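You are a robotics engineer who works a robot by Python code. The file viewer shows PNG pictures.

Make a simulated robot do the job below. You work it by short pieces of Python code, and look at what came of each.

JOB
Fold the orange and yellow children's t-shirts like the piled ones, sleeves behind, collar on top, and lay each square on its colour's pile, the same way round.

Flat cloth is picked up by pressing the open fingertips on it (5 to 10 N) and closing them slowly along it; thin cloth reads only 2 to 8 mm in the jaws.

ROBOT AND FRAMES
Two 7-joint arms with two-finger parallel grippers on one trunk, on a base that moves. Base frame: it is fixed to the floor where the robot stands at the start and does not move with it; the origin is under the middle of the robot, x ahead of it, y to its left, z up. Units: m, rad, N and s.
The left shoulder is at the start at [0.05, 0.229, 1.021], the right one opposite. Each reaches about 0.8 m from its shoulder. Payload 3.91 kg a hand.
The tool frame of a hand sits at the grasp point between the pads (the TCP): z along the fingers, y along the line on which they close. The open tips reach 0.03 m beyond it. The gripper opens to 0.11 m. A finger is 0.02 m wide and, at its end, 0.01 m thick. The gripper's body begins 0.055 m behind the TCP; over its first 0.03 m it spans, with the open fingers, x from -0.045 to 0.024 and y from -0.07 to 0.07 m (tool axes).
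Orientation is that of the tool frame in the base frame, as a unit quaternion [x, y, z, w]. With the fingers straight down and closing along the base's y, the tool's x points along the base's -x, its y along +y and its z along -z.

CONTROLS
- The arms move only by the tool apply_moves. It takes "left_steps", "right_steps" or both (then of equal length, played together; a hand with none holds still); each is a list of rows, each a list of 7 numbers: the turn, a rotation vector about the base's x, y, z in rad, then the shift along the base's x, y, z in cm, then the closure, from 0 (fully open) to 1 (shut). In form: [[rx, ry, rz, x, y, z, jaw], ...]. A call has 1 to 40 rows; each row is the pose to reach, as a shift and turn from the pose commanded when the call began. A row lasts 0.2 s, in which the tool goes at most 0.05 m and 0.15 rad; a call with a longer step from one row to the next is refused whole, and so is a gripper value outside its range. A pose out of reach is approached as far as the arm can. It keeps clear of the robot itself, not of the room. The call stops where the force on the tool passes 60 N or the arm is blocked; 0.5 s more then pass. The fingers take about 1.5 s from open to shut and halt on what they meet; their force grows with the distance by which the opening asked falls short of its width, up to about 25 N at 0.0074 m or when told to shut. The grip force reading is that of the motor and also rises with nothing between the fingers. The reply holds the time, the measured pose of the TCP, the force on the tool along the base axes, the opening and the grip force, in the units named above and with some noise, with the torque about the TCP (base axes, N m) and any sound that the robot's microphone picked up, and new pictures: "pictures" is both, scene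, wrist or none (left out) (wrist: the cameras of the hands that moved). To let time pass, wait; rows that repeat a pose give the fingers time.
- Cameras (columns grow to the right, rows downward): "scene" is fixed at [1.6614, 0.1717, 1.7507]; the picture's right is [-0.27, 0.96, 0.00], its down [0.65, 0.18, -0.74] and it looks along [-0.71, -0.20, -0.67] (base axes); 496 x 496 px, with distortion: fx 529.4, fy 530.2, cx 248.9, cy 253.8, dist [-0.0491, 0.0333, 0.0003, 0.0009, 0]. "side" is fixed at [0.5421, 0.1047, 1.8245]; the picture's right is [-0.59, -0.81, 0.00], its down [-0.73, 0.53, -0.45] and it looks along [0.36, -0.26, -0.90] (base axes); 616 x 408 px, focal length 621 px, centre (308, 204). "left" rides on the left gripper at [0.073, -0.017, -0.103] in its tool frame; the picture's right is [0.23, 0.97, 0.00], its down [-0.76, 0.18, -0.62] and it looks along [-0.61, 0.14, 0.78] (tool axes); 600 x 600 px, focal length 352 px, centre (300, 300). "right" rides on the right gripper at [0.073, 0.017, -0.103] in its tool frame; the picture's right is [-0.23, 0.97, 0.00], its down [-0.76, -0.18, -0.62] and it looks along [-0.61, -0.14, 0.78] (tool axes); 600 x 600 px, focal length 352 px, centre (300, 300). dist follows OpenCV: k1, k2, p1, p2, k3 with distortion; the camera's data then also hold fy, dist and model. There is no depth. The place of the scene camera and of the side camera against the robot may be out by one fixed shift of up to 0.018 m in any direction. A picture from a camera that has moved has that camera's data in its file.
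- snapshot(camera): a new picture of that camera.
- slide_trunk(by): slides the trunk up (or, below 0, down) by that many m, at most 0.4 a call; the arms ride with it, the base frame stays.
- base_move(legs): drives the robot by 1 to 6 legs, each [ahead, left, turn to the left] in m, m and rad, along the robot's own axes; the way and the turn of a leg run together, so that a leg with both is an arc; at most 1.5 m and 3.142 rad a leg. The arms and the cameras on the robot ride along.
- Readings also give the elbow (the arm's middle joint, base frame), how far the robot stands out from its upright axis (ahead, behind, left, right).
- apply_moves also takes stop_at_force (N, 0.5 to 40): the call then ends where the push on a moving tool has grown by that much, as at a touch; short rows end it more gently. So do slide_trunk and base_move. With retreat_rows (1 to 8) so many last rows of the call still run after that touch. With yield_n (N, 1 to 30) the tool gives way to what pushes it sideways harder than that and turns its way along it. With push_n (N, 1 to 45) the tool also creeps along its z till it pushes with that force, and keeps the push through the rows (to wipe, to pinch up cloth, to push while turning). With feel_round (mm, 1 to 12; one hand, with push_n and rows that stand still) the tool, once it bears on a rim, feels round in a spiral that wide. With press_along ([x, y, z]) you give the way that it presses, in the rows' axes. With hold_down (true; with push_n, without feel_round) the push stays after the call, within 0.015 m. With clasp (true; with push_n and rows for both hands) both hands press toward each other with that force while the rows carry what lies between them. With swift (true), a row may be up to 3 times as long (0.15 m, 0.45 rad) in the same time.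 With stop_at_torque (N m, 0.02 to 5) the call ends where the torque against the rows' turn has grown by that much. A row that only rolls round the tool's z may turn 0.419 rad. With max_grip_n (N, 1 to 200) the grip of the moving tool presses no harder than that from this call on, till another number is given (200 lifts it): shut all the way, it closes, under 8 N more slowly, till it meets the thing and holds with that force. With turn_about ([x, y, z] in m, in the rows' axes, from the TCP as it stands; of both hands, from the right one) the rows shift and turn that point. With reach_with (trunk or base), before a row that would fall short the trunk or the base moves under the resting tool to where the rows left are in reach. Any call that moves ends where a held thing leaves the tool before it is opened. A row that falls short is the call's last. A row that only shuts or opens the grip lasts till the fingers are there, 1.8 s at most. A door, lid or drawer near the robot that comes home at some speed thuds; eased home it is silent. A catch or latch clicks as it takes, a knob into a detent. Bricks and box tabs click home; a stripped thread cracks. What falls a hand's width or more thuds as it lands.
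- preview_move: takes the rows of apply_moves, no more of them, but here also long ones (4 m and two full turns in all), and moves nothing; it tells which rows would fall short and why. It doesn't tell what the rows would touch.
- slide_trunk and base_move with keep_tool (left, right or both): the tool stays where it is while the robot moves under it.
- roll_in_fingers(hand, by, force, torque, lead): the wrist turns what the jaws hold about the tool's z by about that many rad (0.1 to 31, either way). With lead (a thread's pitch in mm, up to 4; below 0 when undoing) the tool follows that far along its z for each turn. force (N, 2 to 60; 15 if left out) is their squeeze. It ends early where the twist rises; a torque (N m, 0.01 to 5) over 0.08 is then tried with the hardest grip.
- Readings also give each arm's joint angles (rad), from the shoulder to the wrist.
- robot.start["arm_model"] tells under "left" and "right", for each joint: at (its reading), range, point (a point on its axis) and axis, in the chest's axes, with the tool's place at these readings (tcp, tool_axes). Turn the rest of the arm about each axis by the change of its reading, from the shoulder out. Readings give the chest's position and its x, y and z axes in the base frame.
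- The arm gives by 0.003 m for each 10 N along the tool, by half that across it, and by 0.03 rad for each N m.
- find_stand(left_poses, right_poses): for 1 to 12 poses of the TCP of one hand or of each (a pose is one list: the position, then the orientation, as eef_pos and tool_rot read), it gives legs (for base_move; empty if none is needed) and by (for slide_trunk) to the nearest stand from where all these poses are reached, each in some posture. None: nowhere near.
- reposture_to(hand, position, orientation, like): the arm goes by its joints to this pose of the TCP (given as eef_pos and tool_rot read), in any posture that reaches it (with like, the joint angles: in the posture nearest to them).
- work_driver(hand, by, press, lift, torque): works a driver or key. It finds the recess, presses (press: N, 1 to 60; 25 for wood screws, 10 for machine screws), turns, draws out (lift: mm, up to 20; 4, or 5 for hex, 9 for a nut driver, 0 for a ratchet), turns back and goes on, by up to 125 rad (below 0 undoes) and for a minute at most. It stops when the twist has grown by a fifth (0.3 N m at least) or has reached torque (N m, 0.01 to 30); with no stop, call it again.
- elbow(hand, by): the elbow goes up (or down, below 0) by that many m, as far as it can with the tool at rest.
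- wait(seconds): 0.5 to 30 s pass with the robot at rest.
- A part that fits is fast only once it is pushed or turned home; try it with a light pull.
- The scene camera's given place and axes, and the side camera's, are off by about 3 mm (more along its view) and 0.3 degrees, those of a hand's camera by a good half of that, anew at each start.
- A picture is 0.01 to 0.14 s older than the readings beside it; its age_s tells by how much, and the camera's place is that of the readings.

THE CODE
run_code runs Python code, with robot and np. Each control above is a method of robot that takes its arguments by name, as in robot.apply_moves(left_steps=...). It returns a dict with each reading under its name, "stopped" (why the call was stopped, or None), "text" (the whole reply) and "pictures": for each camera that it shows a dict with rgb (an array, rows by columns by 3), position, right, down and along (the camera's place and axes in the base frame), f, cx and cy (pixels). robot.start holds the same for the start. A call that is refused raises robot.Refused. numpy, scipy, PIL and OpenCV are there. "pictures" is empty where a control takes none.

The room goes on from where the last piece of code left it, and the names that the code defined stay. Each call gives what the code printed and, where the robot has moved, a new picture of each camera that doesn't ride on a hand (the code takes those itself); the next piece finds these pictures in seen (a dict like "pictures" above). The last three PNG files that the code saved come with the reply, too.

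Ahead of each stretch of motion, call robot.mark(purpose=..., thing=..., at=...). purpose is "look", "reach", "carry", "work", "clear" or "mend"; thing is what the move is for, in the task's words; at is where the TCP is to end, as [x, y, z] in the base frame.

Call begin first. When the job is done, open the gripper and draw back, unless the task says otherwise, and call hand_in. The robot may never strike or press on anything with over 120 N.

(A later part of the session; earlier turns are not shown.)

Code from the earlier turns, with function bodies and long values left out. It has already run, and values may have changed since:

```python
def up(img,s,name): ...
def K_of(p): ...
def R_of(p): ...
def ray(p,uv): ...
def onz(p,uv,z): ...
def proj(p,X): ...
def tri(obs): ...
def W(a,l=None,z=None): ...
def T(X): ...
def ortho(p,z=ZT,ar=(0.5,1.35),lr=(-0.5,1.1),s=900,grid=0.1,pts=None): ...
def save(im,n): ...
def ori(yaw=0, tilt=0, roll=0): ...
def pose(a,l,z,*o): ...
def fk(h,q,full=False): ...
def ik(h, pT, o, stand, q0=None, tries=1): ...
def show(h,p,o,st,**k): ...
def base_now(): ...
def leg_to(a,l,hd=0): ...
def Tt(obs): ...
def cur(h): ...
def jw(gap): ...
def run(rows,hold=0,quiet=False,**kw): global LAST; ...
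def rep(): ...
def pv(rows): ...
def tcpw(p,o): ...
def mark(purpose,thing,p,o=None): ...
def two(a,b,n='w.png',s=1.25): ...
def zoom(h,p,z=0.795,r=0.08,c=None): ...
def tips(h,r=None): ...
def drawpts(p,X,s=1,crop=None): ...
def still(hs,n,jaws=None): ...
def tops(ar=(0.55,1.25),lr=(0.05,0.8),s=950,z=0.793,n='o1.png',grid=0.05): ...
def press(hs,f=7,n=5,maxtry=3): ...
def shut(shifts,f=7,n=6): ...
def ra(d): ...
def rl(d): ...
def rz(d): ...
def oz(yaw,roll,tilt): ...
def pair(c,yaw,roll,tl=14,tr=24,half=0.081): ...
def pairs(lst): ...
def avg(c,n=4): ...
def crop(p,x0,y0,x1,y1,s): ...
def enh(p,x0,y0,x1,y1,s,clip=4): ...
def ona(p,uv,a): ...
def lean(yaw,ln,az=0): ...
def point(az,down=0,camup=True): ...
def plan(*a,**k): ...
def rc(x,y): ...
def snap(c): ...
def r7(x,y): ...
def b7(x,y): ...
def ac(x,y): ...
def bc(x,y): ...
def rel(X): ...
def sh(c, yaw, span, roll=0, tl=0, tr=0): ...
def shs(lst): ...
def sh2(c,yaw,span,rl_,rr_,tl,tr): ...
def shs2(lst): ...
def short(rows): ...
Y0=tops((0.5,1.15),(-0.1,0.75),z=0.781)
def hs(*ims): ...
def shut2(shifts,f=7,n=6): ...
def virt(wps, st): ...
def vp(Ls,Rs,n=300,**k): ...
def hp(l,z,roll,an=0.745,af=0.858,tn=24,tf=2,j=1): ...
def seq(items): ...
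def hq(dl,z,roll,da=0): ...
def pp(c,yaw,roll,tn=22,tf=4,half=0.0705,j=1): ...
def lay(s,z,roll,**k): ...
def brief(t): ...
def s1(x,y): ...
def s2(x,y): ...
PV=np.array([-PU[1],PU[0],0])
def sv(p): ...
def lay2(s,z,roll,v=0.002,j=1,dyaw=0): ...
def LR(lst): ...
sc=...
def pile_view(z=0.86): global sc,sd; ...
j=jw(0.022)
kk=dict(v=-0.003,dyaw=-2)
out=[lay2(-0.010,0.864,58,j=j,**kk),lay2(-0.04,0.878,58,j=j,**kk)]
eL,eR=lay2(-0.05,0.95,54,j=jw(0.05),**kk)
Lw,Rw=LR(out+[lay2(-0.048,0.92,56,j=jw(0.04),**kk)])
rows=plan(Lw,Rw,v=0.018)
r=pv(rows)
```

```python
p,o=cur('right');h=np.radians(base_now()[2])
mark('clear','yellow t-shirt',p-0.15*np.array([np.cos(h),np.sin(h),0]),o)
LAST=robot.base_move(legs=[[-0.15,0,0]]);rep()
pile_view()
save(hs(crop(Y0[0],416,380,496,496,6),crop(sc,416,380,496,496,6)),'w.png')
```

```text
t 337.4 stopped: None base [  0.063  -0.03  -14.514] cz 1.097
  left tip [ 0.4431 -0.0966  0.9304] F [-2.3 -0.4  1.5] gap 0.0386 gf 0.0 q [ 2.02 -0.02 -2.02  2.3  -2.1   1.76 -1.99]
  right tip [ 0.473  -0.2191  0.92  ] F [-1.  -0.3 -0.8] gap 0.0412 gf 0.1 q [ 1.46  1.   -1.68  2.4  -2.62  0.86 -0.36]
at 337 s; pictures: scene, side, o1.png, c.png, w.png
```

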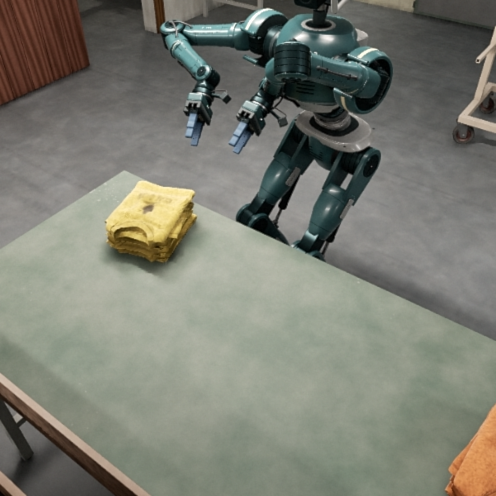

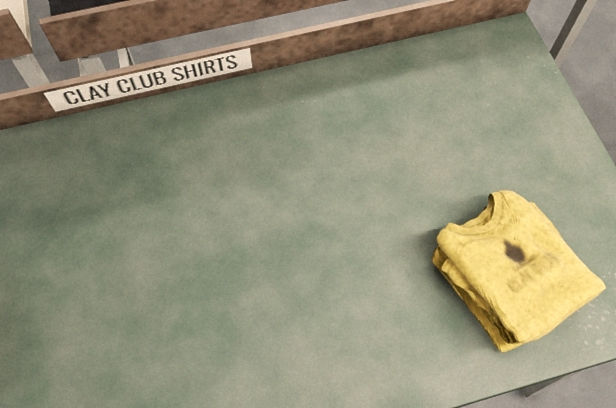

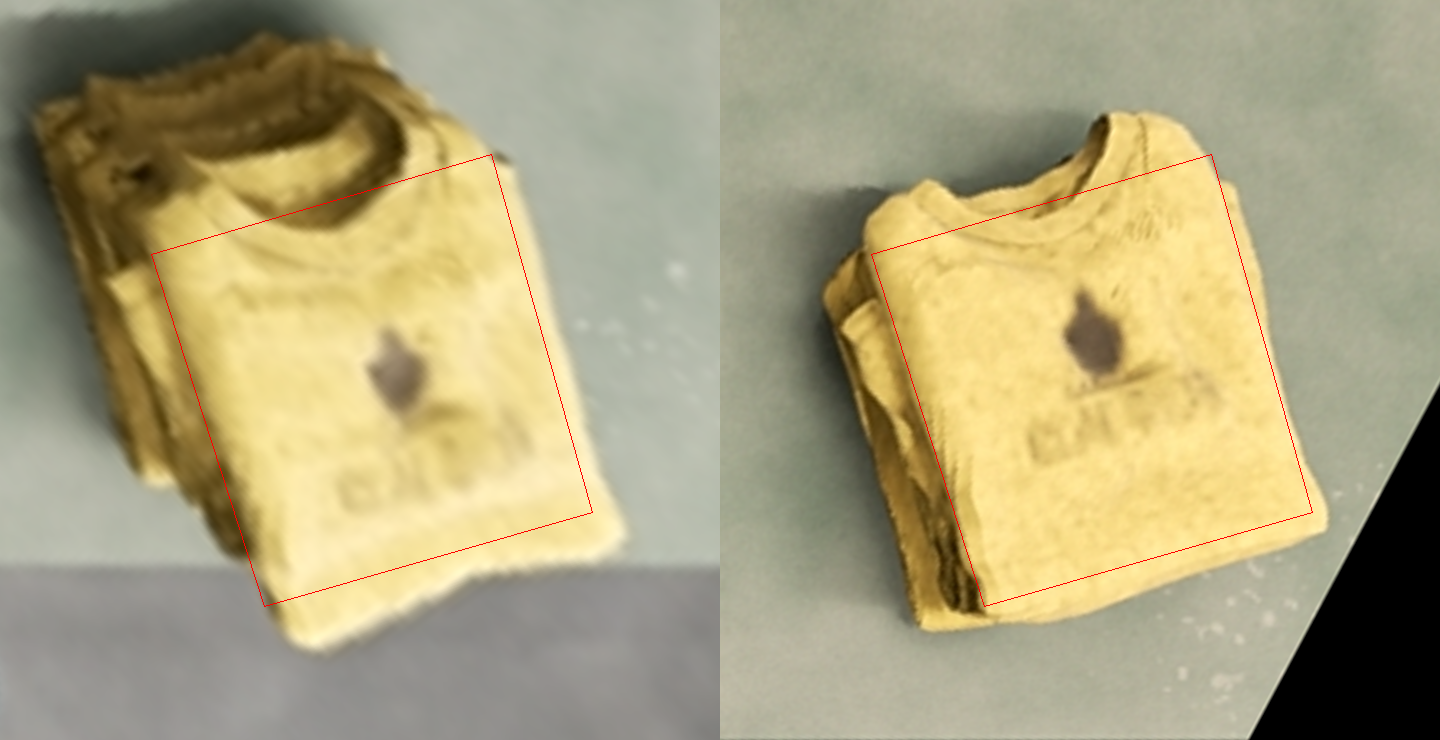

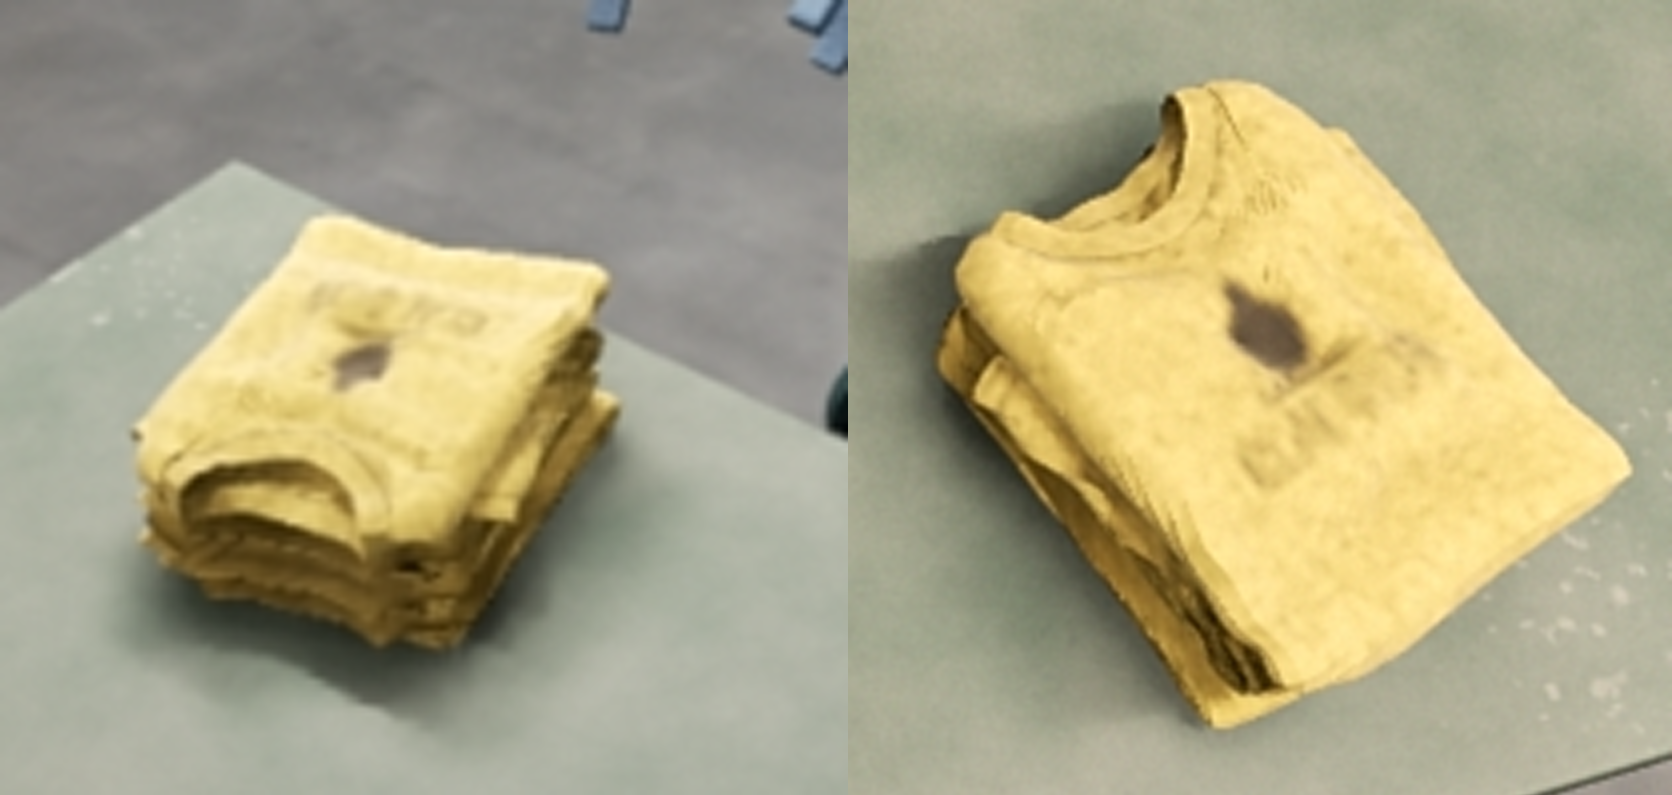

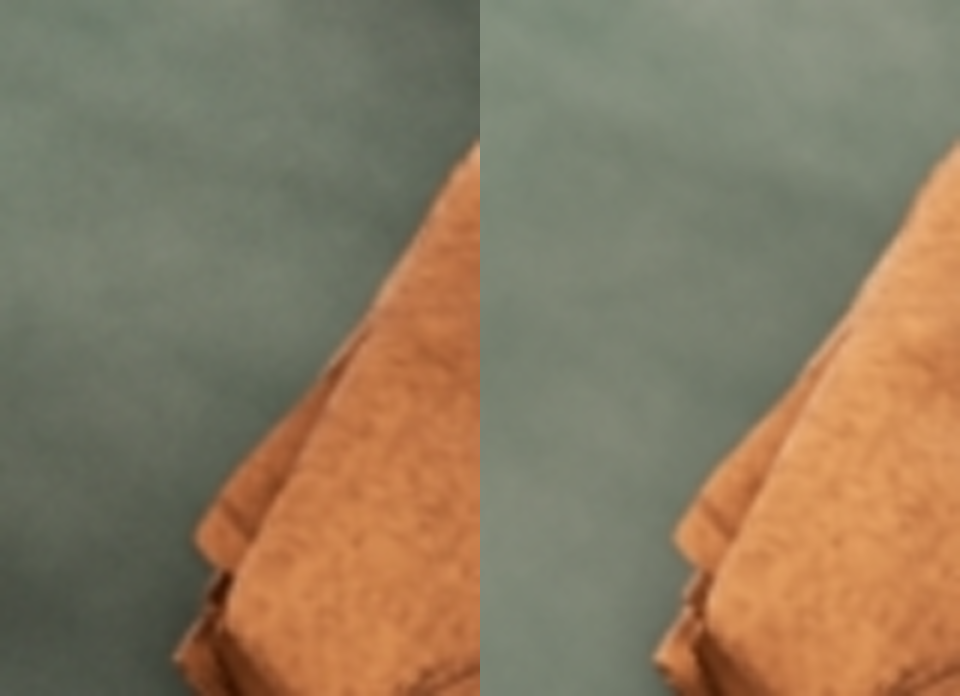

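Request:
hand_in()

```text
Handed in.
```

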